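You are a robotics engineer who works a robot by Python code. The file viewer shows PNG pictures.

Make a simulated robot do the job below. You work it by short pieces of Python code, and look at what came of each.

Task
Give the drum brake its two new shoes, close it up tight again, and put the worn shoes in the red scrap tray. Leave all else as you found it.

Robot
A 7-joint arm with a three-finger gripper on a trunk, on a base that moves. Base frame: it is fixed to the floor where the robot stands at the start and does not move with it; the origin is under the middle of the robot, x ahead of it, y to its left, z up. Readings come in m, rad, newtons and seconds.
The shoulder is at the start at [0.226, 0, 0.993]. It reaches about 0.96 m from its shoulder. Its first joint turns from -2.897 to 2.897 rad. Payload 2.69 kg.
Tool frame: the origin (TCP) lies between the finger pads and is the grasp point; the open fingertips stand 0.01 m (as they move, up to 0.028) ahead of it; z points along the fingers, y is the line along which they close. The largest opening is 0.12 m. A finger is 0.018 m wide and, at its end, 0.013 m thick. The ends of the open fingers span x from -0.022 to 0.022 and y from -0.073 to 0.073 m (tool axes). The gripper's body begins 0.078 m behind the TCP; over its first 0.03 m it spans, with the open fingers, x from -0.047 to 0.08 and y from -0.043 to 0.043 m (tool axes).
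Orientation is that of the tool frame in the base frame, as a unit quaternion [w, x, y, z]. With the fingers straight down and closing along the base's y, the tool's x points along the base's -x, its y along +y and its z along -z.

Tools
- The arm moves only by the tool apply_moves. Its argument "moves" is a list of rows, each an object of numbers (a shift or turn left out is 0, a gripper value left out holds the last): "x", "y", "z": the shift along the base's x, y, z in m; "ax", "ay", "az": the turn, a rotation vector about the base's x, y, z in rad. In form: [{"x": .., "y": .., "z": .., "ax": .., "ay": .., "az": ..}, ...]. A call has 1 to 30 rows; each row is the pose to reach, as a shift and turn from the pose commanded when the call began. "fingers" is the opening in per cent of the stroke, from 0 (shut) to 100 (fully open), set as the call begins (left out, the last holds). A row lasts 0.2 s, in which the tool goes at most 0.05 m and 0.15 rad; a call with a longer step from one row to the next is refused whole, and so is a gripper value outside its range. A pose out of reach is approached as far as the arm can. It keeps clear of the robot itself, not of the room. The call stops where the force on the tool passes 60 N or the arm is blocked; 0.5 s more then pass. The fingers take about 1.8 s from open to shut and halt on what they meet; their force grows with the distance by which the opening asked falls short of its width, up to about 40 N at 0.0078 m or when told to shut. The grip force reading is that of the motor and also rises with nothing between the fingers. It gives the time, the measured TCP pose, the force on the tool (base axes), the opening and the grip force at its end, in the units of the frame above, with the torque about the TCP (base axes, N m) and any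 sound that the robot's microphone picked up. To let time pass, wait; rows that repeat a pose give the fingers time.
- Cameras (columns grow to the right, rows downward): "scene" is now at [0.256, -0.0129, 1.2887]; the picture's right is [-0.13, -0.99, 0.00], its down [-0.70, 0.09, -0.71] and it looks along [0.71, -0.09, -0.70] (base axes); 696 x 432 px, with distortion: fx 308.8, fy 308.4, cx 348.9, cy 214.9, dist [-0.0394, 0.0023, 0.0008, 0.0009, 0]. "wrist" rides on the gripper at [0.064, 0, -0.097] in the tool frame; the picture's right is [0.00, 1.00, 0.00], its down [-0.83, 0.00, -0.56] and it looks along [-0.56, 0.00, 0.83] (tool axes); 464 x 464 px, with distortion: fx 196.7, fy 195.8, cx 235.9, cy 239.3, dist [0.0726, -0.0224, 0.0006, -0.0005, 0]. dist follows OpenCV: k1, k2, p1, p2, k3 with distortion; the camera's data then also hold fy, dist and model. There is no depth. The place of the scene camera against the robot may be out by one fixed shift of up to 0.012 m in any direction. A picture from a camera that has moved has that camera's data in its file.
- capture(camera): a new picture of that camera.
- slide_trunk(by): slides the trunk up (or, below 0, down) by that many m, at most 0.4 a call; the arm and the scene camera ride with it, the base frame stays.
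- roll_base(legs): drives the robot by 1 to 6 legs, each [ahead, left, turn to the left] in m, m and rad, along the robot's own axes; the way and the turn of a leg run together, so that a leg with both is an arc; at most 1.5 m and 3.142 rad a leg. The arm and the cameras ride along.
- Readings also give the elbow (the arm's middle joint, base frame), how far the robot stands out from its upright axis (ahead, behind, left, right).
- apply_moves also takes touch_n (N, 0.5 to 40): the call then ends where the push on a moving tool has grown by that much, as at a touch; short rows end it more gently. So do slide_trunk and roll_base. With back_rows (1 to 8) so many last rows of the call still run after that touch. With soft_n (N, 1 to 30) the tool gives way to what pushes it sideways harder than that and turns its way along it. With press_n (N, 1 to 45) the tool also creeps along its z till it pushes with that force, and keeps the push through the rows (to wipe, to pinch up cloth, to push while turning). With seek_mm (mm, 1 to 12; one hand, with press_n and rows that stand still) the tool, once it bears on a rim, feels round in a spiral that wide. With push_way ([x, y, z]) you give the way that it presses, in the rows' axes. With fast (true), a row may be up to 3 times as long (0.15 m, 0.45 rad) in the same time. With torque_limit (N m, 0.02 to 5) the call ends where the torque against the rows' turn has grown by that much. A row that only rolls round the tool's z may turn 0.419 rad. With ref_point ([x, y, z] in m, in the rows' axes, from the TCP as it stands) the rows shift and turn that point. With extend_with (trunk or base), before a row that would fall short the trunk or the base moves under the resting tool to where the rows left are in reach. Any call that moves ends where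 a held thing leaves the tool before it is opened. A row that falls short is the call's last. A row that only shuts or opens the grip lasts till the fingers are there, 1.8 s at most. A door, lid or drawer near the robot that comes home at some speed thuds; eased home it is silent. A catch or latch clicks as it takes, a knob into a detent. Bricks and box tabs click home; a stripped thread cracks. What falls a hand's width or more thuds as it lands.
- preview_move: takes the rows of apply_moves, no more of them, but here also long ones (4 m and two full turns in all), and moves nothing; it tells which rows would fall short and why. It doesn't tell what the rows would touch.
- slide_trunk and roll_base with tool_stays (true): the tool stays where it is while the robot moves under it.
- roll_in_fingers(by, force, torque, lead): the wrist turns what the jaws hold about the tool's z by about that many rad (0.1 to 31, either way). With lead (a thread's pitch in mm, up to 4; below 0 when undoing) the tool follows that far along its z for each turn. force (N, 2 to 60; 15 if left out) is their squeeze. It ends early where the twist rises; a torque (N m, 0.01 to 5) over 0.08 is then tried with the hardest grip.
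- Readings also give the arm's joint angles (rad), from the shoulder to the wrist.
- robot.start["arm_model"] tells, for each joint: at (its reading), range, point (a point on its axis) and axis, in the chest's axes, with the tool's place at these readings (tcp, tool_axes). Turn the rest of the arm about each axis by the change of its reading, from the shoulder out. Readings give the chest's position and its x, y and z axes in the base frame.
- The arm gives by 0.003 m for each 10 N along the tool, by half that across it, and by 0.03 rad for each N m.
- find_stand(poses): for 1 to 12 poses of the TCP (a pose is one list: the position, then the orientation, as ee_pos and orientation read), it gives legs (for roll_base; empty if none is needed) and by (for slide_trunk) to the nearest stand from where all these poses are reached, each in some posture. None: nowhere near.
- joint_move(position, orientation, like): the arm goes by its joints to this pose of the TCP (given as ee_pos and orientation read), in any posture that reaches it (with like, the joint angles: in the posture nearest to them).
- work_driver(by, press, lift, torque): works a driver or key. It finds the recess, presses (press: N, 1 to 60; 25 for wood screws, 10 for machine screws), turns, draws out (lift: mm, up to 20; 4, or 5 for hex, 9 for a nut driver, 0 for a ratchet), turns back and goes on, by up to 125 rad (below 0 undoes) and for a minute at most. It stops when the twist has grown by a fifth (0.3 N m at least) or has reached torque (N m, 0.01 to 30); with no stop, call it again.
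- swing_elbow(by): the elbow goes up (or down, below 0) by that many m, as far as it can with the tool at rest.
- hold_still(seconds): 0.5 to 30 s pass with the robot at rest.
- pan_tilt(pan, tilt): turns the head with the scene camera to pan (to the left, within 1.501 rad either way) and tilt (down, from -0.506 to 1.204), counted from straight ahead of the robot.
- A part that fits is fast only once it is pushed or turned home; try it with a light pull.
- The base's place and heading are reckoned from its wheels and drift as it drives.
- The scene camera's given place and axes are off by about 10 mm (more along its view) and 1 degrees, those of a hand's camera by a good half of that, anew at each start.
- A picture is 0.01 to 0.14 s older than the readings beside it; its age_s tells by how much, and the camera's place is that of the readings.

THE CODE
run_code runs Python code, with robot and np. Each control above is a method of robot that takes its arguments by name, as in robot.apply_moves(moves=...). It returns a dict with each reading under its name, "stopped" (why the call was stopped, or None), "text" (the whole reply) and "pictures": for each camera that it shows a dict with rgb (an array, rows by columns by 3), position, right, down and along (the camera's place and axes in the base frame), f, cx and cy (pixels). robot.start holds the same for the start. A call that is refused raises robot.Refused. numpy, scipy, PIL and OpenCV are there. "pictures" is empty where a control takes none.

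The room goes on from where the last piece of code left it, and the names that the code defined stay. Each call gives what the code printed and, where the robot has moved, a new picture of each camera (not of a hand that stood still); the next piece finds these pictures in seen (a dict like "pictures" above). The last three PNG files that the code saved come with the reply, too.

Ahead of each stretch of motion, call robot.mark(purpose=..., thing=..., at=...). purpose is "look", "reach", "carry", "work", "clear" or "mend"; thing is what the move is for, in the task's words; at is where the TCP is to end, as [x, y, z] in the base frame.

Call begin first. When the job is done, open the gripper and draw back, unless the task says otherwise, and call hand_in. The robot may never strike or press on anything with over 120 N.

Request:
begin()

```text
The code runs in /workdir/runs/start0.
time: 0.0
ee_pos: [0.4841, -0.1853, 1.0794]
orientation: [0.001, -0.001, 1.0, 0.0]
contact_force: [0.5, 0.1, -0.4]
moment: [0.0, 0.01, -0.02]
finger_gap: 0.12
gripper_force: 0.2
joint angles: [-0.483, 1.93, 0.848, 1.983, 0.888, 2.011, 1.347]
elbow: [0.5283, 0.1315, 1.1412]
trunk travel left (down, up): [-0.57, 0.043]
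robot x, y, heading: [0.0007, -0.0007, 0.003]
stands out: [0.601, 0.306, 0.306, 0.306]
chest position: [0.1265, 0.0012, 0.9925]
chest axes: [[1.0, 0.0, 0.0], [0.0, 1.0, 0.0], [0.0, 0.0, 1.0]]
head pan, tilt: [-0.129, 0.778]
at 0 s; pictures: scene, wrist
```

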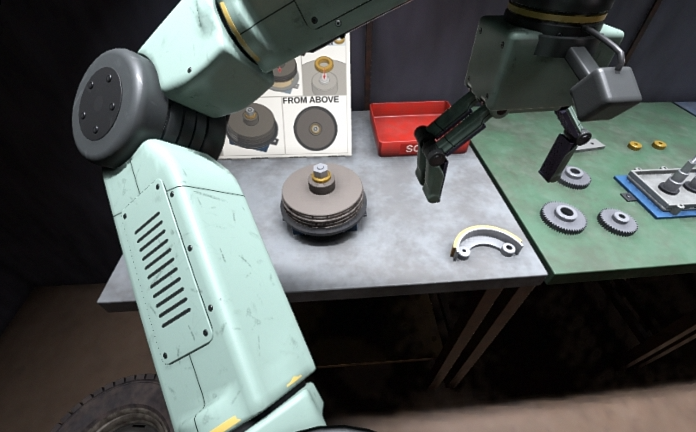

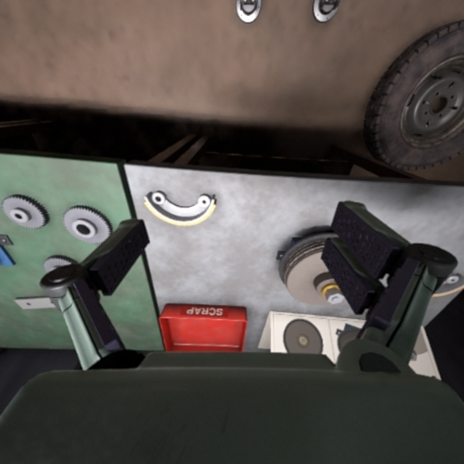

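```python
import numpy as np, cv2
from PIL import Image
s=robot.start
print(s.keys())
print(s['text'])
print(s['arm_model'])
for k,v in s['pictures'].items():
    print(k,{a:(b if a!='rgb' else b.shape) for a,b in v.items()})
def crop(p,box,sc,name):
    im=Image.fromarray(np.asarray(p['rgb']).astype(np.uint8)).crop(box)
    im=im.resize((int(im.width*sc),int(im.height*sc)),Image.LANCZOS); im.save(name)
crop(s['pictures']['scene'],(200,20,400,260),4.5,'a.png')
crop(s['pictures']['wrist'],(232,180,464,400),4.5,'b.png')
```

```text
dict_keys(['stopped', 'text', 'time', 'ee_pos', 'orientation', 'contact_force', 'moment', 'finger_gap', 'gripper_force', 'joint angles', 'elbow', 'trunk travel left (down, up)', 'robot x, y, heading', 'stands out', 'chest position', 'chest axes', 'head pan, tilt', 'pictures', 'arm_model'])
time: 0.0
ee_pos: [0.4841, -0.1853, 1.0794]
orientation: [0.001, -0.001, 1.0, 0.0]
contact_force: [0.5, 0.1, -0.4]
moment: [0.0, 0.01, -0.02]
finger_gap: 0.12
gripper_force: 0.2
joint angles: [-0.483, 1.93, 0.848, 1.983, 0.888, 2.011, 1.347]
elbow: [0.5283, 0.1315, 1.1412]
trunk travel left (down, up): [-0.57, 0.043]
robot x, y, heading: [0.0007, -0.0007, 0.003]
stands out: [0.601, 0.306, 0.306, 0.306]
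chest position: [0.1265, 0.0012, 0.9925]
chest axes: [[1.0, 0.0, 0.0], [0.0, 1.0, 0.0], [0.0, 0.0, 1.0]]
head pan, tilt: [-0.129, 0.778]
{'at': [-0.48415, 1.93016, 0.84893, 1.98357, 0.88907, 2.00992, 1.34774], 'range': [[-2.86234, 2.86234], [-1.15192, 2.16421], [-2.56563, 2.56563], [0.03491, 2.56563], [-2.86234, 2.86234], [-2.00713, 2.00713], [-3.00197, 3.00197]], 'point': [[0.1, 0.0, 0.1], [0.1, 0.0, 0.0], [0.1895, 0.0471, 0.038], [0.4033, 0.1296, 0.1484], [0.409, 0.0311, 0.2176], [0.3599, -0.1849, 0.3217], [0.3599, -0.185, 0.2517]], 'axis': [[0.0, 0.0, -1.0], [0.4654, -0.8851, 0.0], [0.8285, 0.4357, 0.3517], [0.5412, -0.4619, -0.7026], [-0.2007, -0.8824, 0.4255], [0.9751, -0.2218, 0.0], [-0.0001, -0.0004, -1.0]], 'slides': [False, False, False, False, False, False, False], 'tcp': [0.3599, -0.185, 0.0863], 'tool_axes': [[-1.0, 0.0006, 0.0001], [0.0006, 1.0, -0.0004], [-0.0001, -0.0004, -1.0]]}
scene {'position': array([ 0.256 , -0.0129,  1.2887]), 'right': array([-0.1281, -0.9918,  0.    ]), 'down': array([-0.6968,  0.09  , -0.7116]), 'along': array([ 0.7058, -0.0912, -0.7026]), 'f': 308.8, 'cx': 348.9, 'cy': 214.9, 'fy': 308.4, 'dist': array([-0.0394,  0.0023,  0.0008,  0.0009,  0.    ]), 'model': 'radial', 'age_s': 0.116, 'rgb': (432, 696, 3)}
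wrist {'position': array([ 0.4228, -0.1846,  1.177 ]), 'right': array([-0.0029,  1.    , -0.0014]), 'down': array([0.831 , 0.0031, 0.5563]), 'along': array([ 5.563e-01,  4.000e-04, -8.310e-01]), 'f': 196.7, 'cx': 235.9, 'cy': 239.3, 'fy': 195.8, 'dist': array([ 0.0726, -0.0224,  0.0006, -0.0005,  0.    ]), 'model': 'radial', 'age_s': 0.136, 'rgb': (464, 464, 3)}
at 0 s; pictures: a.png, b.png
```

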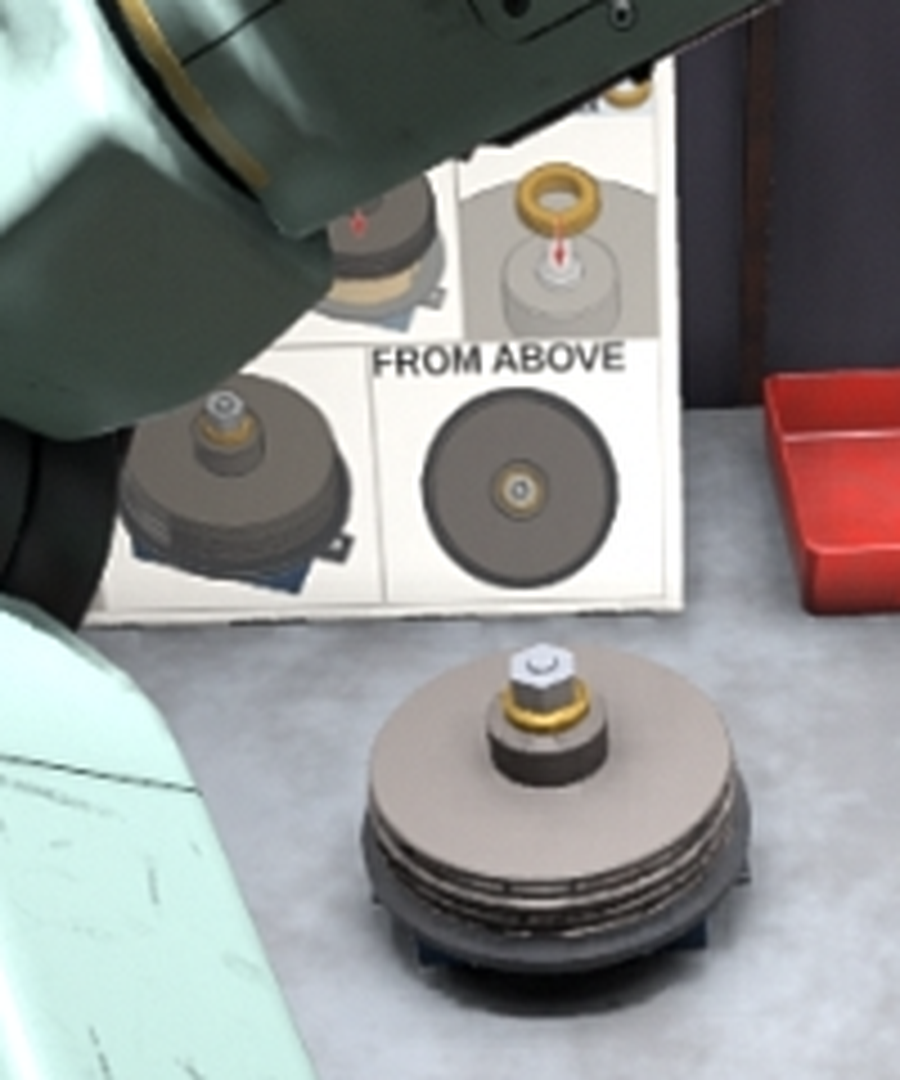

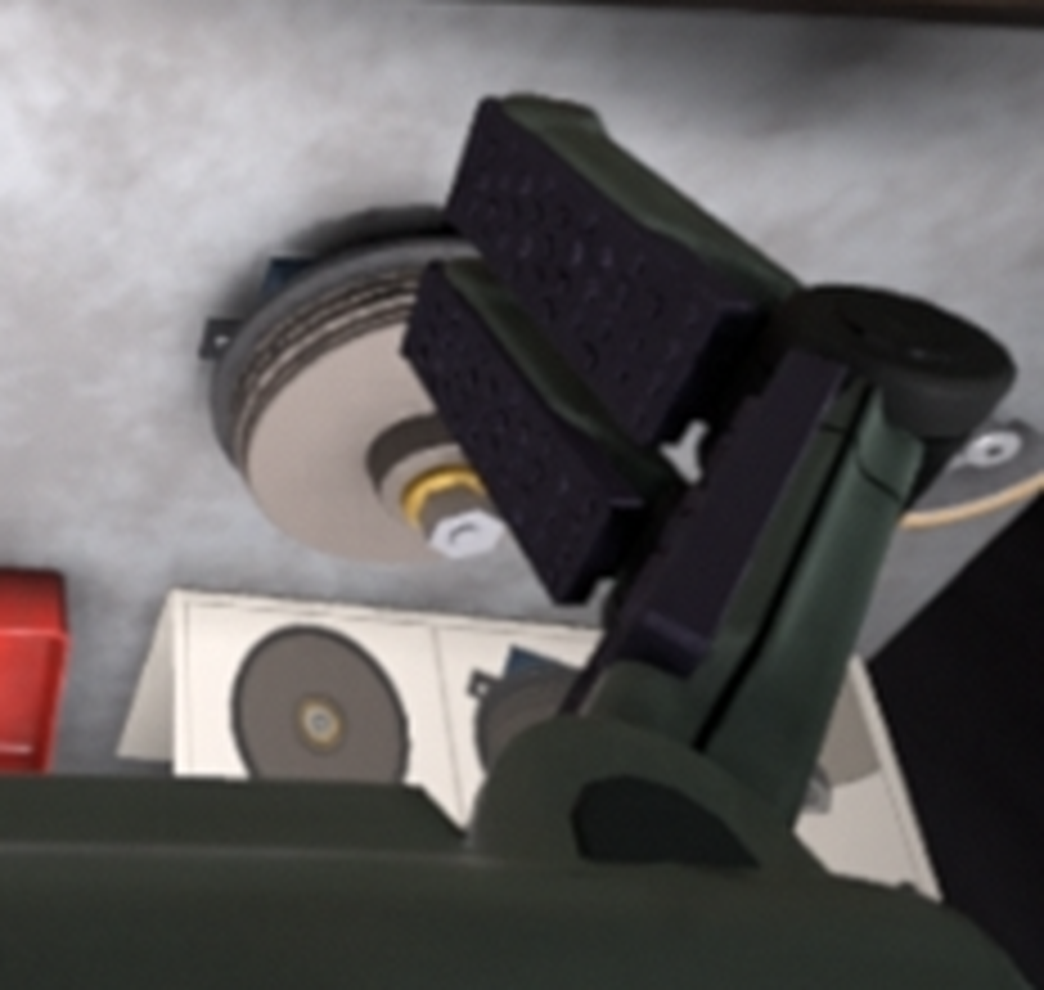

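```python
from scipy.spatial.transform import Rotation as Rot
def KD(p):
    return np.array([[p['f'],0,p['cx']],[0,p.get('fy',p['f']),p['cy']],[0,0,1.]]), np.array(p['dist'],float)
def Rcam(p):
    R=np.array([p['right'],p['down'],p['along']]).T
    u,_,vt=np.linalg.svd(R); return u@vt
def ray(p,uv):
    K,D=KD(p)
    n=cv2.undistortPointsIter(np.array([[uv]],float),K,D,None,None,(cv2.TERM_CRITERIA_COUNT|cv2.TERM_CRITERIA_EPS,100,1e-9))[0,0]
    d=Rcam(p)@np.array([n[0],n[1],1.]); return np.array(p['position'],float),d/np.linalg.norm(d)
def onz(p,uv,z):
    o,d=ray(p,uv); return o+d*(z-o[2])/d[2]
def proj(p,X):
    K,D=KD(p); X=np.atleast_2d(np.array(X,float))
    Xc=(X-np.array(p['position']))@Rcam(p)
    return cv2.projectPoints(Xc,np.zeros(3),np.zeros(3),K,D)[0][:,0,:]
def tri(obs):
    A=np.zeros((3,3));b=np.zeros(3);rs=[]
    for p,uv in obs:
        o,d=ray(p,uv);M=np.eye(3)-np.outer(d,d);A+=M;b+=M@o;rs.append((o,M))
    X=np.linalg.solve(A,b); return X,[float(np.linalg.norm(M@(X-o))) for o,M in rs]
np.set_printoptions(precision=4,suppress=True)
S0=s['pictures']['scene'];W0=s['pictures']['wrist']
print('nut',tri([(S0,(320,166.7)),(W0,(334.7,298))]))
print('shoe hole1',tri([(S0,(464,254)),(W0,(204,200))]))
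print('shoe hole2',tri([(S0,(509,247)),(W0,(157.5,198))]))
print('table corner',tri([(S0,(548,275)),(W0,(125,164))]))
print('card corner',tri([(S0,(351.5,155)),(W0,(270,311))]))
crop(S0,(420,190,560,300),7,'a.png')
crop(W0,(110,150,250,260),7,'b.png')
```

```text
nut (array([ 0.6909, -0.021 ,  0.9655]), [0.010077854719757492, 0.010077854719757532])
shoe hole1 (array([ 0.5361, -0.233 ,  0.9005]), [0.001653539508886015, 0.0016535395088858708])
shoe hole2 (array([ 0.5222, -0.291 ,  0.9263]), [0.0032417082660327833, 0.0032417082660326363])
table corner (array([ 0.4827, -0.3368,  0.9022]), [0.008539490725658634, 0.008539490725658863])
card corner (array([ 0.849 , -0.0981,  0.8773]), [0.011168661799585, 0.011168661799584992])
at 0 s; pictures: a.png, b.png
```

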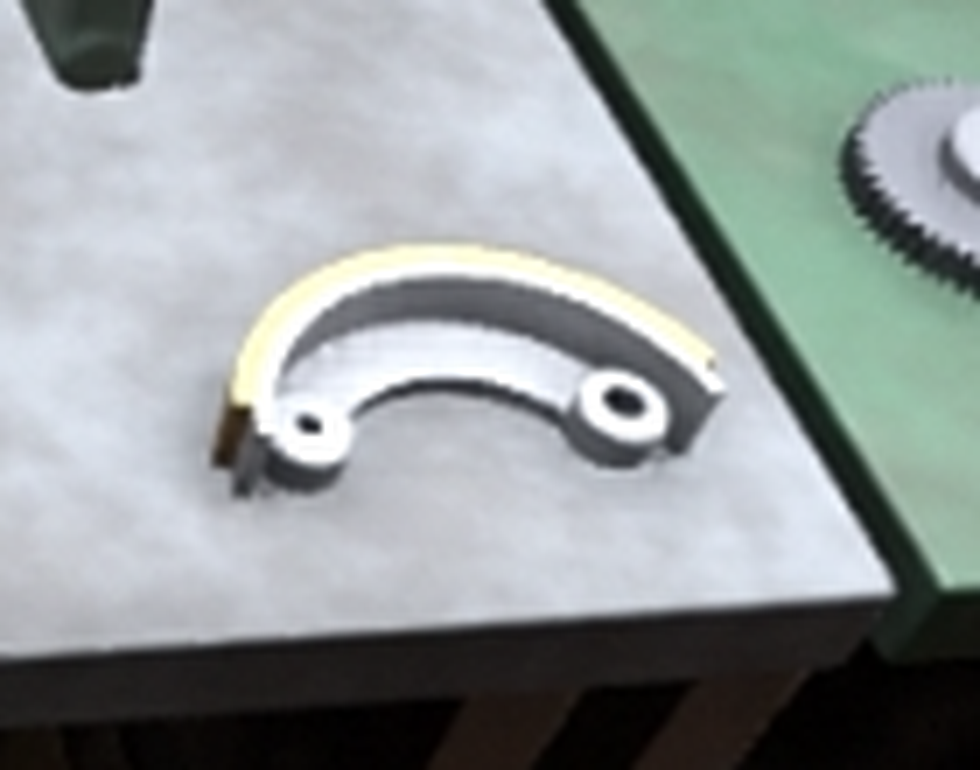

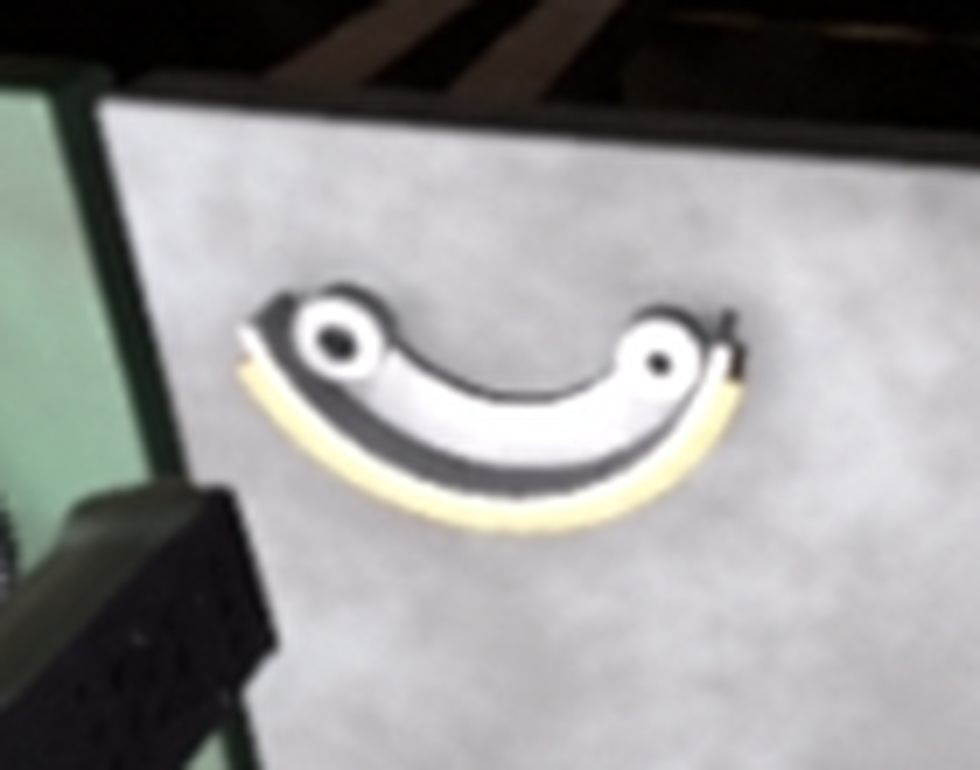

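```python
for i in range(2):
    r=robot.capture(camera='wrist'); print(r['text']); p=r['pictures']['wrist']; print(p['position'],p['right'],p['down'],p['along'])
print(robot.preview_move(moves=[{'x':0.1,'y':0.15,'z':0.0}])['text'])
print(robot.preview_move(moves=[{'x':0.1,'y':0.15,'z':0.0},{'x':0.22,'y':0.16,'z':-0.1}]))
print([m for m in dir(robot) if not m.startswith('_')])
```

```text
taken
[ 0.4228 -0.1846  1.177 ] [-0.0029  1.     -0.0014] [0.831  0.0031 0.5563] [ 0.5563  0.0004 -0.831 ]
taken
[ 0.4228 -0.1846  1.177 ] [-0.0029  1.     -0.0014] [0.831  0.0031 0.5563] [ 0.5563  0.0004 -0.831 ]
every row is in reach
{'stopped': None, 'text': 'every row is in reach', 'every row is in reach': '', 'pictures': {}}
['Refused', 'start']
at 0 s; pictures: scene, wrist
```

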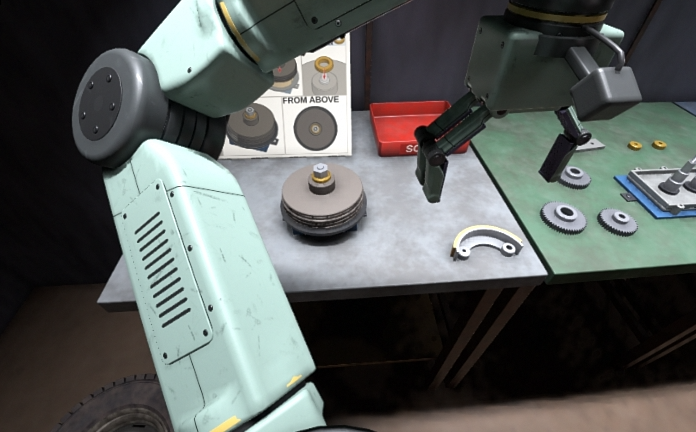

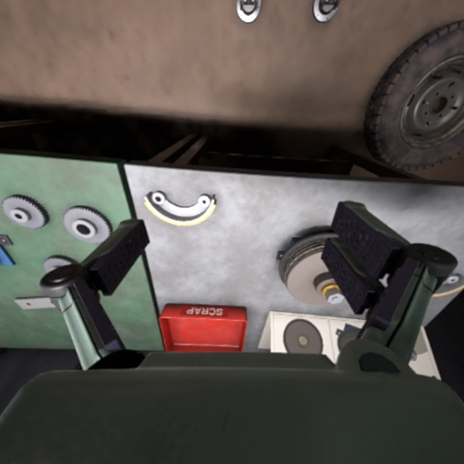

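```python
import math
R_DOWN=Rot.from_matrix(np.array([[-1,0,0],[0,1,0],[0,0,-1.]]))
def Ryaw(deg): return Rot.from_euler('z',deg,degrees=True)*R_DOWN
def q2R(q): return Rot.from_quat([q[1],q[2],q[3],q[0]])
def R2q(R):
    q=R.as_quat(); return [float(q[3]),float(q[0]),float(q[1]),float(q[2])]
CAM_T=np.array([0.064,0,-0.097])
ST={'p':np.array([0.4862,-0.185,1.079]),'R':R_DOWN}
LOG=[]
def show(r,full=False):
    LOG.append(r)
    if full: print(r['text']); return
    R=q2R(r['orientation']); e=(R*R_DOWN.inv()).as_euler('ZYX',degrees=True)
    print('t',r['time'],'stop:',r['stopped'],'| p',r['ee_pos'],'cmd',ST['p'],'ypr',np.round(e,2),'F',r['contact_force'],'M',r['moment'],'gap',r['finger_gap'],'gf',r['gripper_force'],'q',r['joint angles'])
    known=('time','ee_pos','orientation','contact_force','moment','finger_gap','gripper_force','joint angles','elbow','trunk travel','robot x','stands out','chest','head pan')
    for l in r['text'].split('\n'):
        if not l.startswith(known): print('   ',l)
def rowsfor(poses):
    rows=[]
    for p,R in poses:
        d=np.array(p)-ST['p']; rv=(R*ST['R'].inv()).as_rotvec()
        rows.append(dict(x=float(d[0]),y=float(d[1]),z=float(d[2]),ax=float(rv[0]),ay=float(rv[1]),az=float(rv[2])))
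    return rows
def path(pts,R1=None,step=0.03,astep=0.11,rad=0.04,rspan=(0,1),nmin=2,rv=None):
    # polyline with rounded corners, eased speed
    P=[ST['p'].copy()]+[np.array(p,float) for p in pts]
    D=[P[0]]
    for i in range(1,len(P)-1):
        a,b,c=P[i-1],P[i],P[i+1]; la=np.linalg.norm(b-a); lc=np.linalg.norm(c-b)
        r=min(rad,la*(0.5 if i>1 else 0.9),lc*(0.5 if i<len(P)-2 else 0.9))
        u=b+(a-b)/la*r; v=b+(c-b)/lc*r
        for t in np.linspace(0,1,15): D.append((1-t)**2*u+2*t*(1-t)*b+t*t*v)
    D.append(P[-1]); D=np.array(D)
    S=np.r_[0,np.cumsum(np.linalg.norm(np.diff(D,axis=0),axis=1))]; L=S[-1]
    if R1 is None: R1=ST['R']
    if rv is None: rv=(R1*ST['R'].inv()).as_rotvec()
    for n in range(nmin,200):
        t=np.arange(1,n+1)/n; u=0.45*t+0.55*(0.5-0.5*np.cos(np.pi*t))
        w=np.clip((u-rspan[0])/(rspan[1]-rspan[0]),0,1)
        if np.max(np.diff(np.r_[0,u]))*L<=step*1.0001 and np.max(np.diff(np.r_[0,w]))*np.linalg.norm(rv)<=astep: break
    return [(np.array([np.interp(ui*L,S,D[:,k]) for k in range(3)]) if L>1e-9 else P[-1],Rot.from_rotvec(rv*wi)*ST['R']) for ui,wi in zip(u,w)]
def run(poses,**kw):
    r=robot.apply_moves(moves=rowsfor(poses),**kw)
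    if r['stopped'] is None and not any(k in kw for k in('press_n','soft_n')):
        ST['p'],ST['R']=np.array(poses[-1][0],float),poses[-1][1]
    else:
        ST['p'],ST['R']=np.array(r['ee_pos']),q2R(r['orientation'])
    show(r); return r
def go(pts,R1=None,step=0.035,astep=0.13,rad=0.04,rspan=(0,1),nmin=2,rv=None,**kw):
    if np.ndim(pts)==1: pts=[pts]
    return run(path(pts,R1,step,astep,rad,rspan,nmin,rv),**kw)
PIC={'S0':S0,'W0':W0}
def snap(n):
    PIC['W%s'%n]=robot.capture(camera='wrist')['pictures']['wrist']
    PIC['S%s'%n]=robot.capture(camera='scene')['pictures']['scene']
    for k in 'WS':
        PIC[k+str(n)]['cmd']=(ST['p'].copy(),ST['R']); PIC[k+str(n)]['read']=LOG[-1] if LOG else None
    return PIC['W%s'%n],PIC['S%s'%n]
robot.mark(purpose='reach',thing='nut of the drum brake',at=[0.61,-0.03,1.06])
r=go([0.61,-0.03,1.06])
print(r['pictures'].keys())
W1,S1=snap(1); print(W1['position'],S1['position'])
crop(W1,(130,170,370,380),4.5,'a.png')
```

```text
t 2.2 stop: None | p [0.6078, -0.0274, 1.0595] cmd [ 0.61 -0.03  1.06] ypr [ 0.11  0.   -0.11] F [1.0, 0.0, -0.7] M [0.01, 0.0, 0.01] gap 0.12 gf 0.0 q [-0.983, 1.974, 1.023, 1.859, 0.991, 1.927, 2.044]
    joints allow a turn about the tool's z of: [0.873, -5.061]
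dict_keys([])
[ 0.5425 -0.0274  1.1567] [ 0.2559 -0.0129  1.2891]
at 2 s; pictures: scene, wrist, a.png
```

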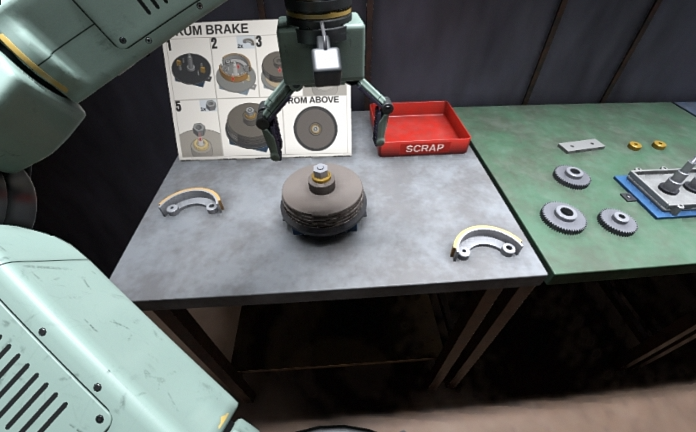

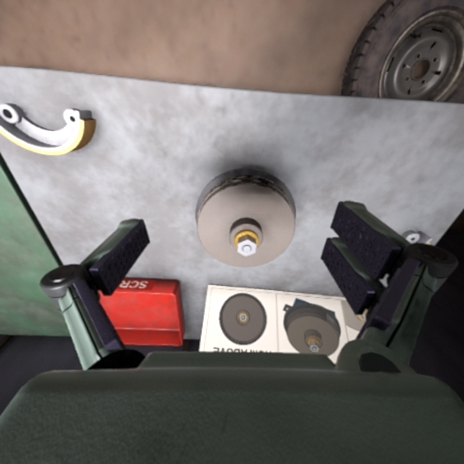

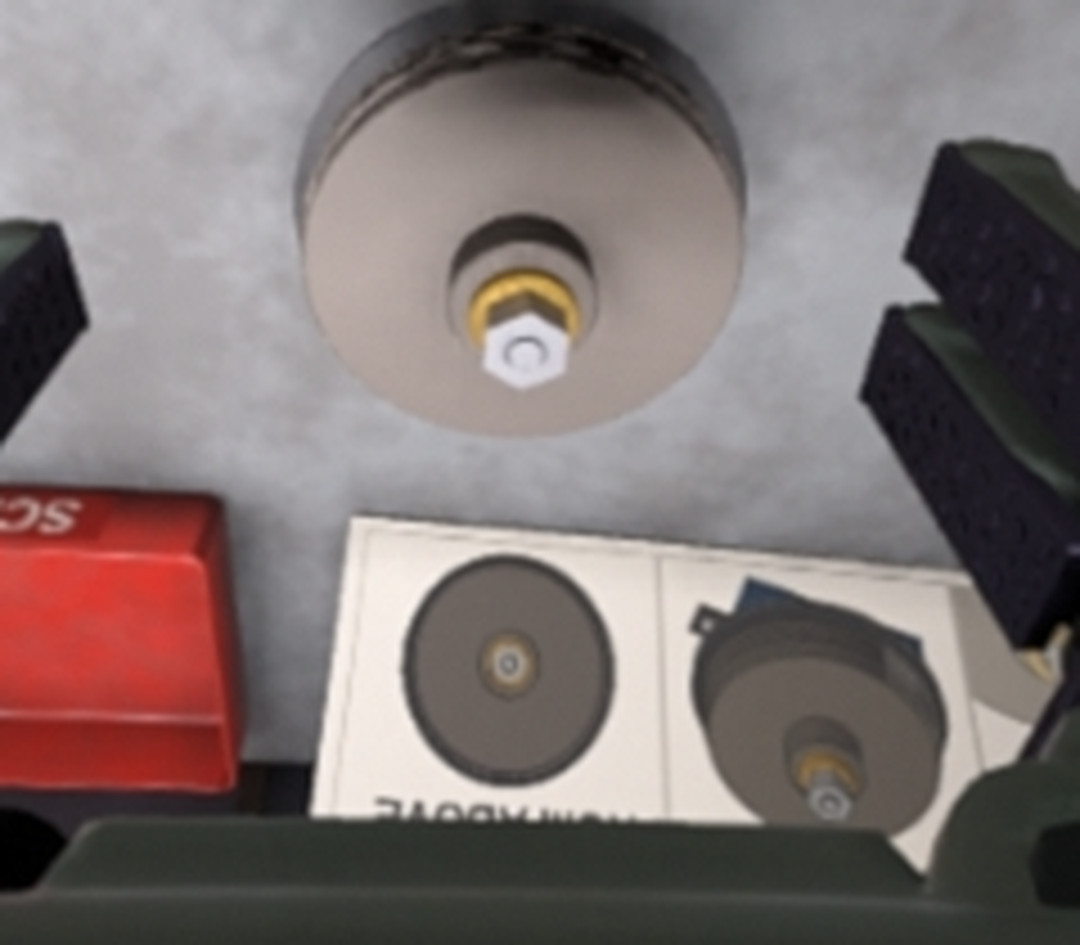

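```python
crop(S1,(160,15,360,165),6,'a.png')
crop(S1,(140,150,380,250),5,'b.png')
crop(W1,(216,205,276,265),16,'c.png')
print('nut',tri([(W1,(130+525/4.5-.5,170+354/4.5-.5)),(W0,(334.7,298))]))
print('nut',tri([(W1,(130+525/4.5-.5,170+354/4.5-.5)),(S1,(320,166.7))]))
print('card corner',tri([(W1,(130+353/4.5-.5,170+517/4.5-.5)),(W0,(232+172/4.5-.5,180+590/4.5-.5))]))
print('shoe small hole',tri([(W1,(72,118)),(W0,(110+658/7-.5,150+362/7-.5))]))
print(W1['right'],W1['down'],W1['along']); print(r['text'])
```

```text
nut (array([ 0.6985, -0.0136,  0.9454]), [0.000755133714716089, 0.000755133714716163])
nut (array([ 0.6538, -0.018 ,  1.0049]), [0.0007689267706666347, 0.0007689267706665912])
card corner (array([ 0.8845, -0.0914,  0.8351]), [0.0010937093524984243, 0.001093709352498513])
shoe small hole (array([ 0.5615, -0.2418,  0.8453]), [0.0013710563969370935, 0.0013710563969372505])
[-0.0038  1.     -0.0006] [0.8318 0.0036 0.555 ] [ 0.555   0.0016 -0.8318]
time: 2.2
ee_pos: [0.6078, -0.0274, 1.0595]
orientation: [0.0, -0.001, 1.0, -0.001]
contact_force: [1.0, 0.0, -0.7]
moment: [0.01, 0.0, 0.01]
finger_gap: 0.12
gripper_force: 0.0
joint angles: [-0.983, 1.974, 1.023, 1.859, 0.991, 1.927, 2.044]
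elbow: [0.4327, 0.2546, 1.1517]
joints allow a turn about the tool's z of: [0.873, -5.061]
trunk travel left (down, up): [-0.57, 0.043]
robot x, y, heading: [0.0007, -0.0007, 0.003]
stands out: [0.656, 0.306, 0.319, 0.306]
chest position: [0.1264, 0.0012, 0.9929]
chest axes: [[1.0, 0.0, 0.0001], [0.0, 1.0, 0.0001], [-0.0001, -0.0001, 1.0]]
head pan, tilt: [-0.129, 0.778]
at 2 s; pictures: a.png, b.png, c.png
```

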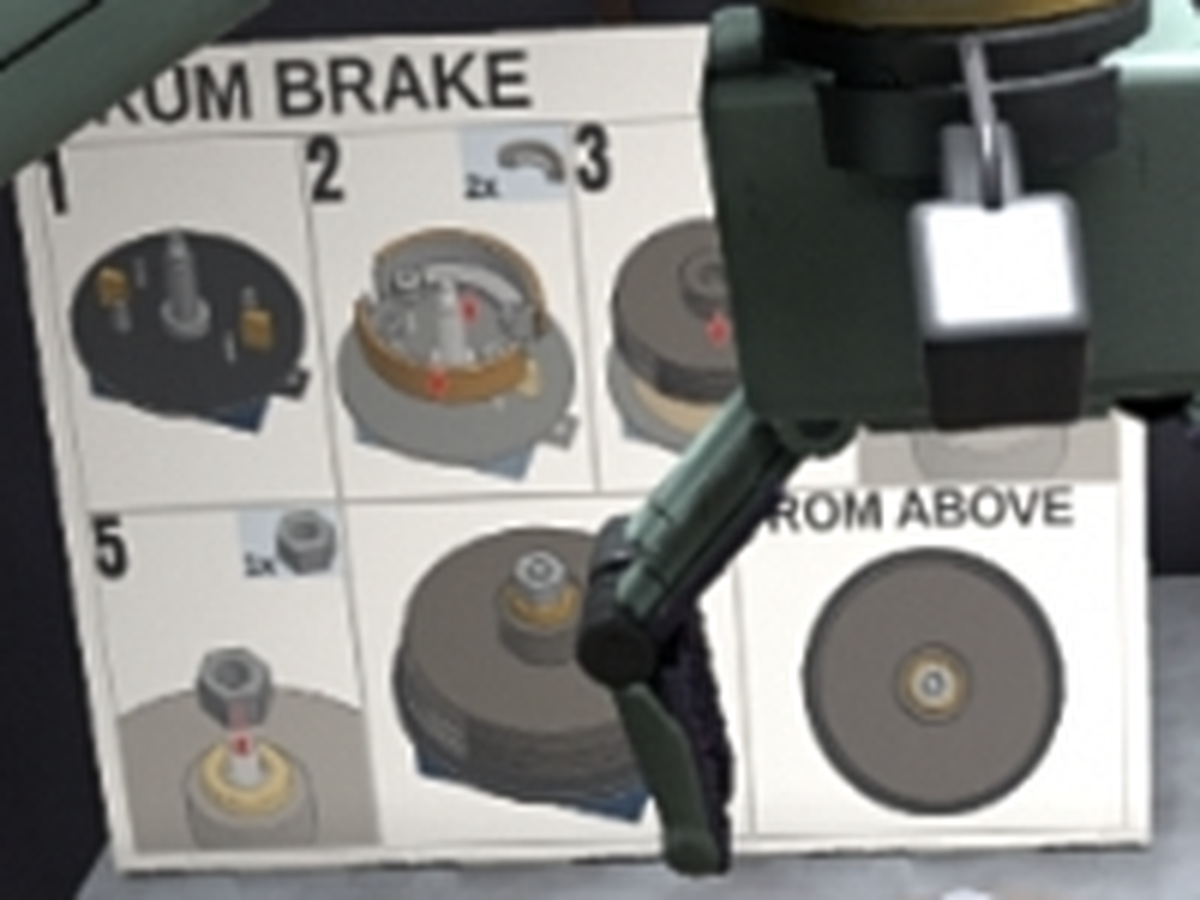

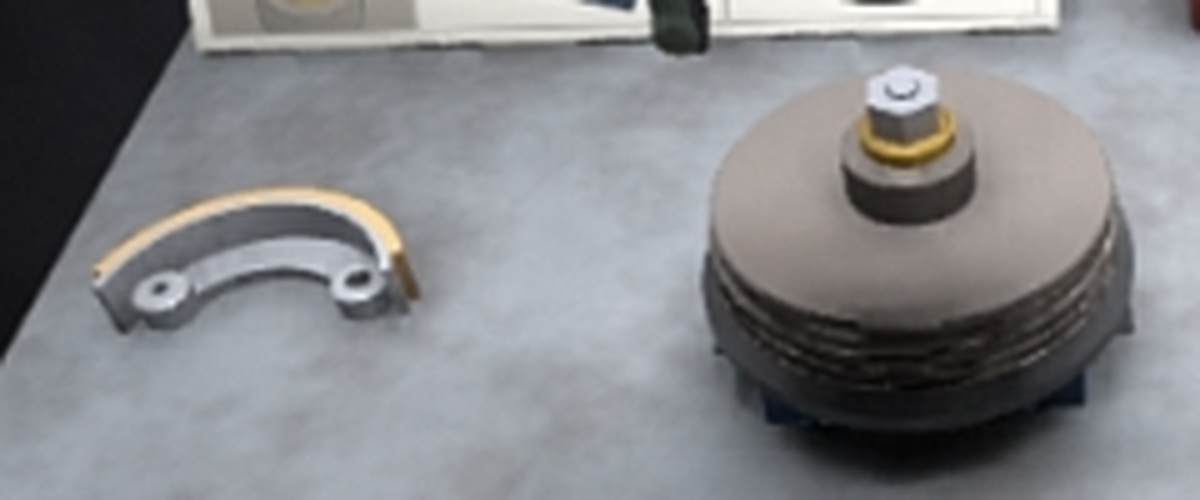

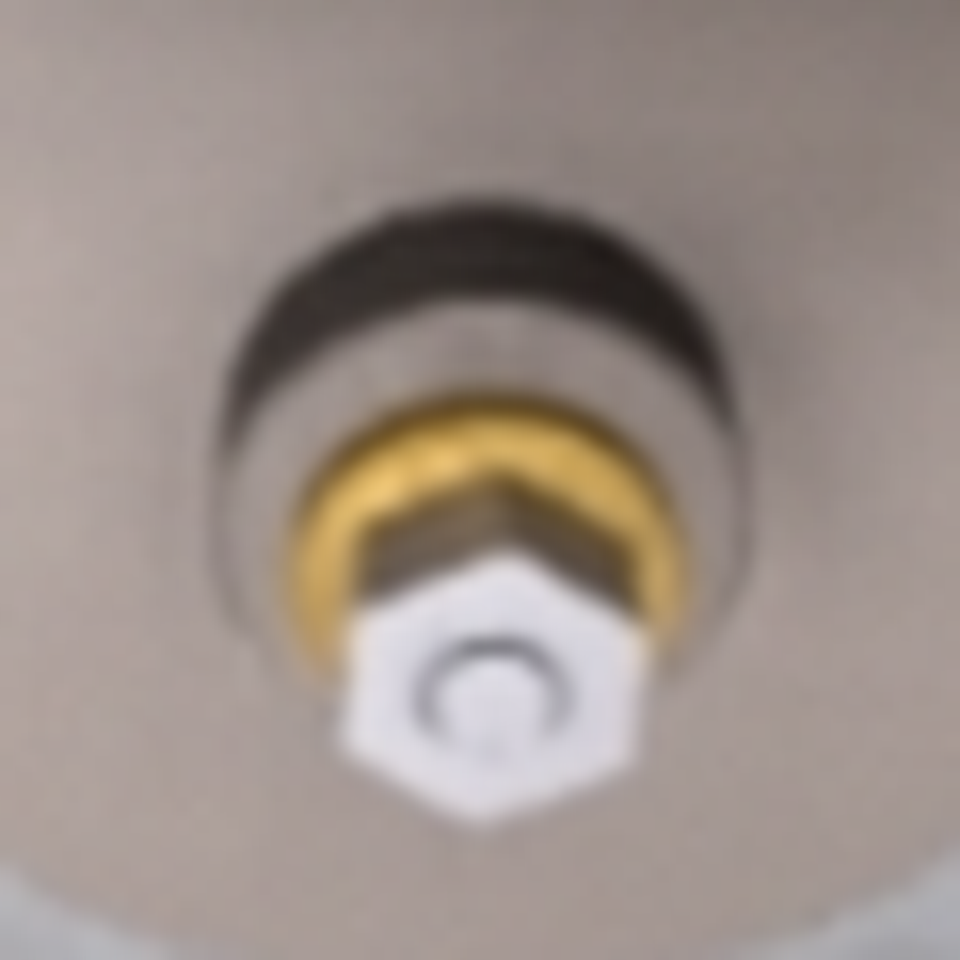

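```python
AM=s['arm_model']
def fk(r):
    q=r['joint angles']; p=np.array(AM['tcp'],float); R=np.array(AM['tool_axes']).T
    for i in range(6,-1,-1):
        a=np.array(AM['axis'][i]);a/=np.linalg.norm(a); M=Rot.from_rotvec(a*(q[i]-AM['at'][i])).as_matrix(); c=np.array(AM['point'][i])
        p=c+M@(p-c); R=M@R
    C=np.array(r['chest axes']).T
    return np.array(r['chest position'])+C@p, Rot.from_matrix(C@R)
for rr,W in((s,W0),(LOG[-1],W1)):
    p,R=fk(rr); print(p,(R*R_DOWN.inv()).as_rotvec(),rr['ee_pos'],W['position']-R.apply(CAM_T))
hx=[(510,548),(648,622),(636,762),(480,826),(340,750),(355,615)]
H=np.array([onz(W1,(216+u/16-.5,205+v/16-.5),0.945) for u,v in hx]); c=H.mean(0)
print(c,np.linalg.norm(H-c,axis=1),np.degrees(np.arctan2(H[:,1]-c[1],H[:,0]-c[0]))%60)
crop(W1,(30,190,190,330),6,'a.png');crop(W1,(300,190,460,330),6,'b.png')
# where tool points project
for X in([0,0,0],[0,-0.06,0.01],[0.009,-0.06,0.01],[-0.009,-0.06,0.01],[0.022,0.06,0.01],[0.004,0.06,0.01],[-0.004,0.06,0.01],[-0.022,0.06,0.01]):
    R=fk(LOG[-1])[1]
    print(X,proj(W1,W1['position']+R.apply(np.array(X)-CAM_T)))
```

```text
[ 0.486  -0.1838  1.0791] [-0.0003  0.0008 -0.0014] [0.4841, -0.1853, 1.0794] [ 0.4867 -0.1847  1.0799]
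[ 0.6078 -0.0268  1.0589] [ 0.0003  0.0018 -0.0003] [0.6078, -0.0274, 1.0595] [ 0.6063 -0.0274  1.0596]
[ 0.697  -0.0129  0.945 ] [0.0142 0.0141 0.0143 0.0146 0.0143 0.0139] [56.906  59.2465 58.1298 56.9594 56.603  57.3123]
[0, 0, 0] [[235.5999 237.9303]]
[0, -0.06, 0.01] [[139.2032 228.7435]]
[0.009, -0.06, 0.01] [[135.0267 215.8001]]
[-0.009, -0.06, 0.01] [[142.9991 240.6454]]
[0.022, 0.06, 0.01] [[342.9492 195.9062]]
[0.004, 0.06, 0.01] [[333.5929 223.9499]]
[-0.004, 0.06, 0.01] [[329.9919 234.916 ]]
[-0.022, 0.06, 0.01] [[322.8772 256.9197]]
at 2 s; pictures: a.png, b.png
```

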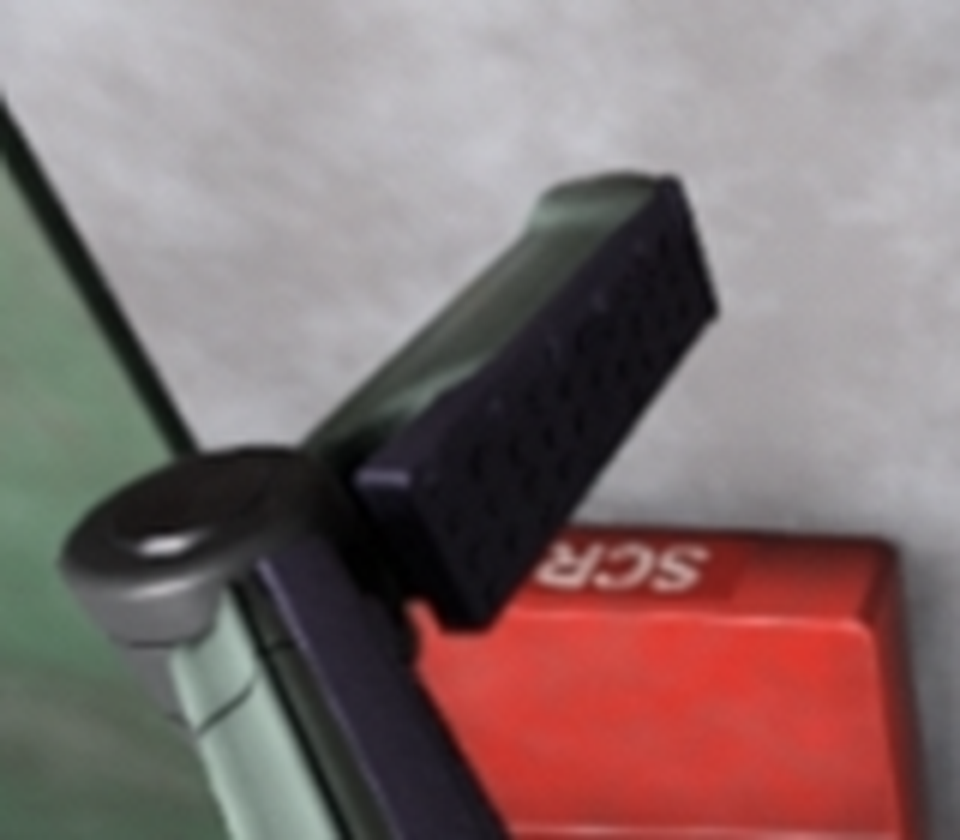

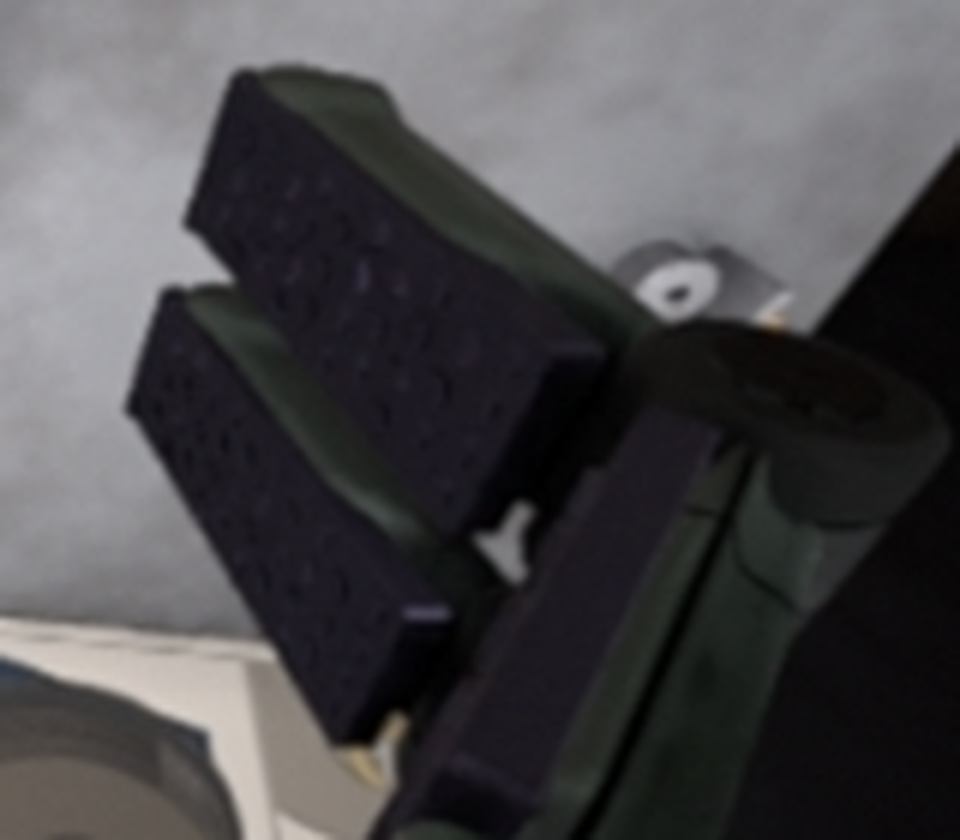

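```python
ST['p']=np.array([0.6078,-0.0274,1.0595])
robot.mark(purpose='reach',thing='nut of the drum brake',at=[0.692,-0.0135,1.0])
r=go([0.692,-0.0135,1.0],Ryaw(-2.5),step=0.022,fingers=38)
W2,S2=snap(2); print(W2['position'],fk(r)[0])
crop(W2,(136,90,336,290),5,'a.png')
crop(S2,(260,90,380,250),7,'b.png')
```

```text
t 4.1 stop: None | p [0.6927, -0.0148, 1.0004] cmd [ 0.692  -0.0135  1.    ] ypr [-2.63 -0.12 -0.23] F [-1.0, -0.8, -0.1] M [0.0, 0.02, 0.03] gap 0.0452 gf 0.1 q [-0.883, 1.873, 1.194, 1.712, 1.199, 1.878, 2.241]
    joints allow a turn about the tool's z of: [0.698, -5.236]
[ 0.6283 -0.0116  1.0963] [ 0.6927 -0.0135  0.9993]
at 4 s; pictures: scene, wrist, a.png, b.png
```

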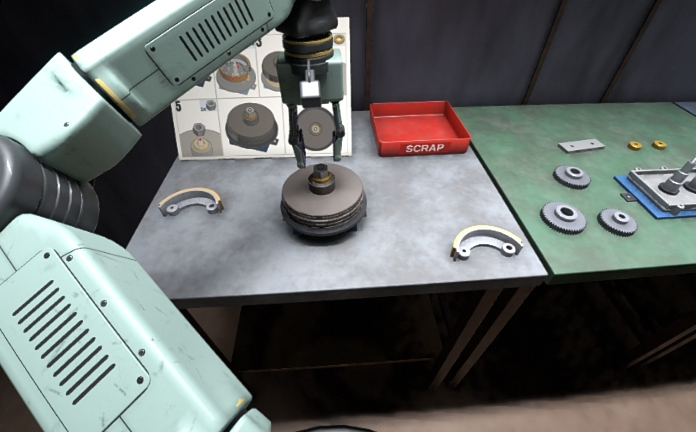

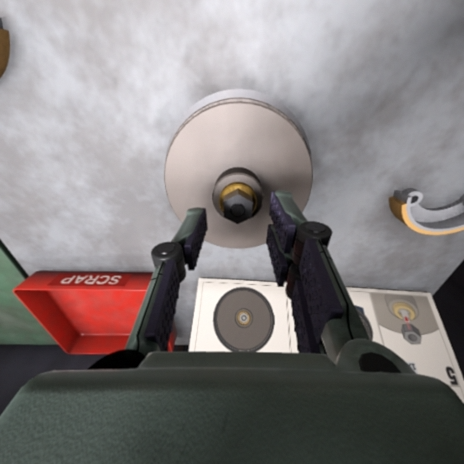

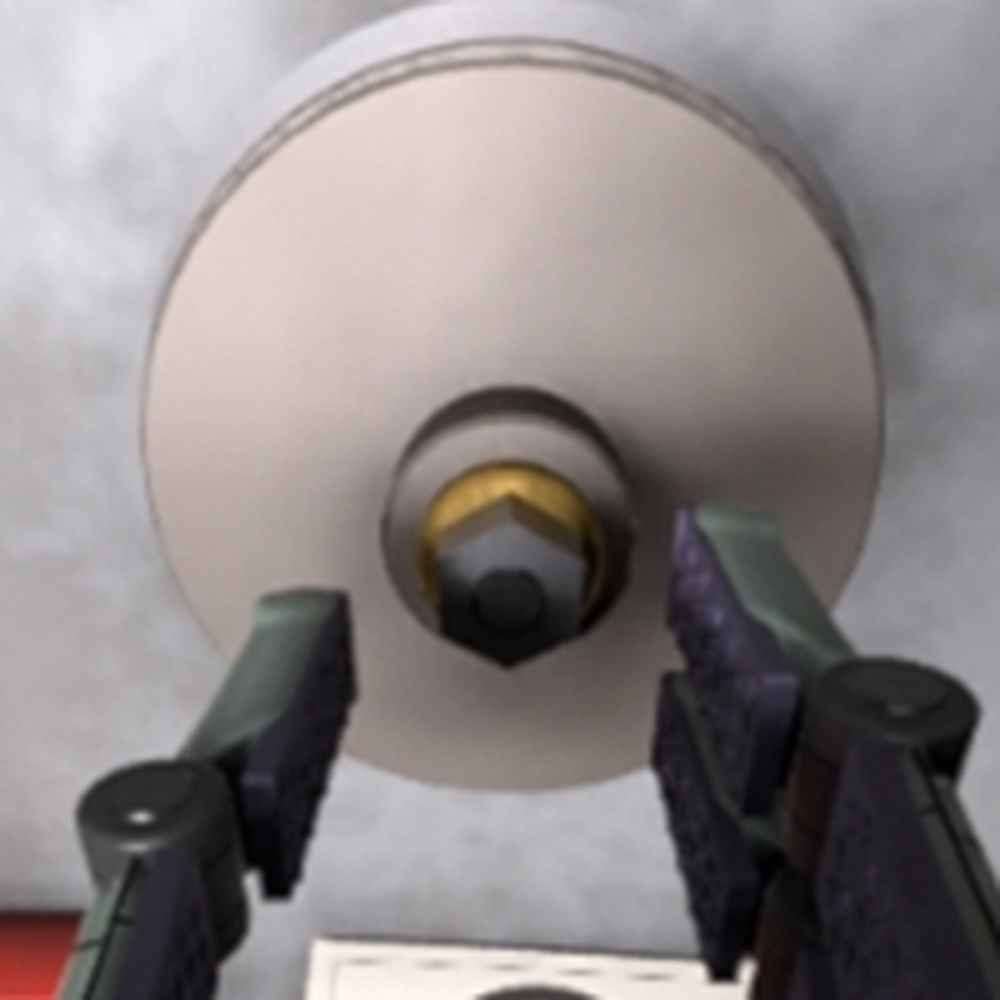

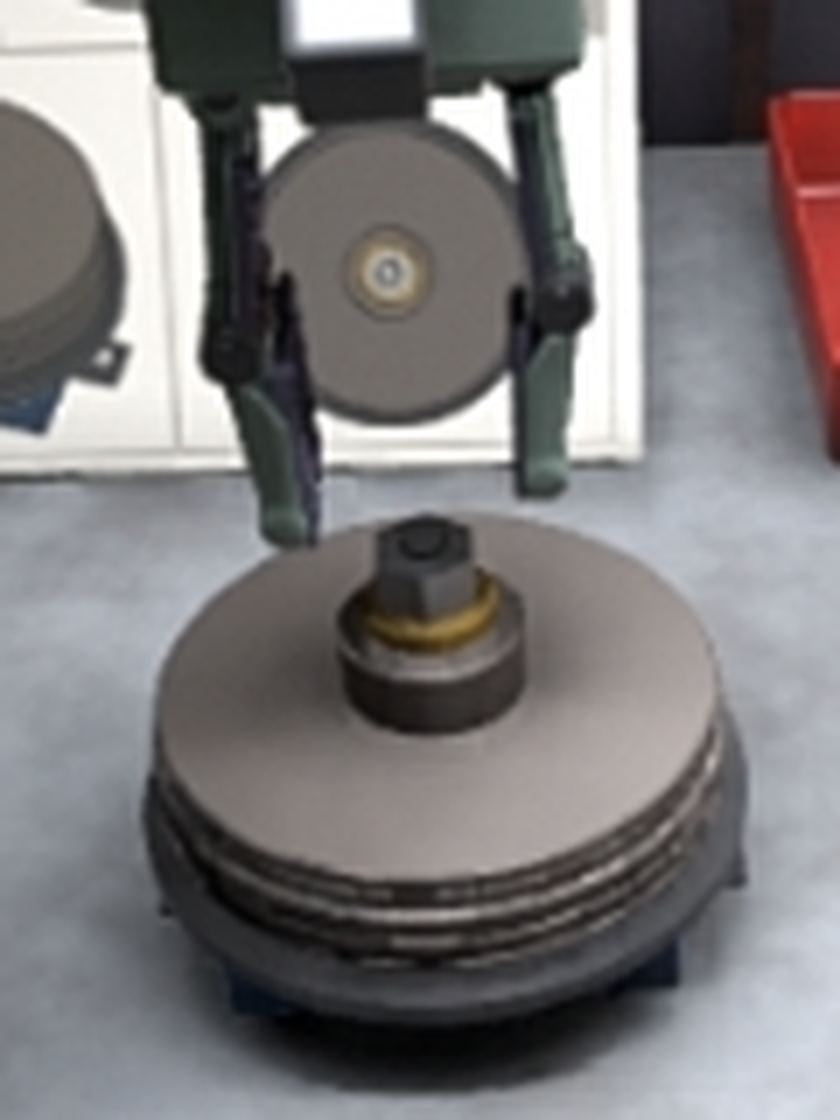

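```python
def ortho(p,z,x0,x1,y0,y1,res,pf=None):
    # picture: up = +x, left = +y
    xs=np.arange(x1,x0,-res); ys=np.arange(y1,y0,-res)
    X,Y=np.meshgrid(xs,ys,indexing='ij'); P=np.c_[X.ravel(),Y.ravel(),np.full(X.size,z)]
    uv=fproj(p,P).reshape(len(xs),len(ys),2).astype(np.float32)
    return cv2.remap(np.asarray(p['rgb']).astype(np.uint8),uv[...,0],uv[...,1],cv2.INTER_CUBIC),uv
def cproj(p,Xc):
    K,D=KD(p); z=np.maximum(Xc[:,2],1e-3); x=Xc[:,0]/z;y=Xc[:,1]/z; r2=np.minimum(x*x+y*y,3.5); k=1+D[0]*r2+D[1]*r2**2
    xd=x*k+2*D[2]*x*y+D[3]*(r2+2*x*x); yd=y*k+D[2]*(r2+2*y*y)+2*D[3]*x*y
    return np.c_[K[0,0]*xd+K[0,2],K[1,1]*yd+K[1,2]]
def fproj(p,X):
    return cproj(p,(np.atleast_2d(np.array(X,float))-p['position'])@Rcam(p))
ims=[ortho(p,0.833,0.48,0.95,-0.42,0.42,0.0015)[0] for p in (W0,W1,W2,S1)]
Image.fromarray(np.vstack([np.hstack(ims[:2]),np.hstack(ims[2:])])).save('a.png')
def cropg(p,box,sc,name,g=0.6):
    q=dict(p); q['rgb']=(255*(np.asarray(p['rgb'])/255.)**g); crop(q,box,sc,name)
cropg(W2,(186,170,296,255),10,'b.png')
```

```text
at 4 s; pictures: a.png, b.png
```

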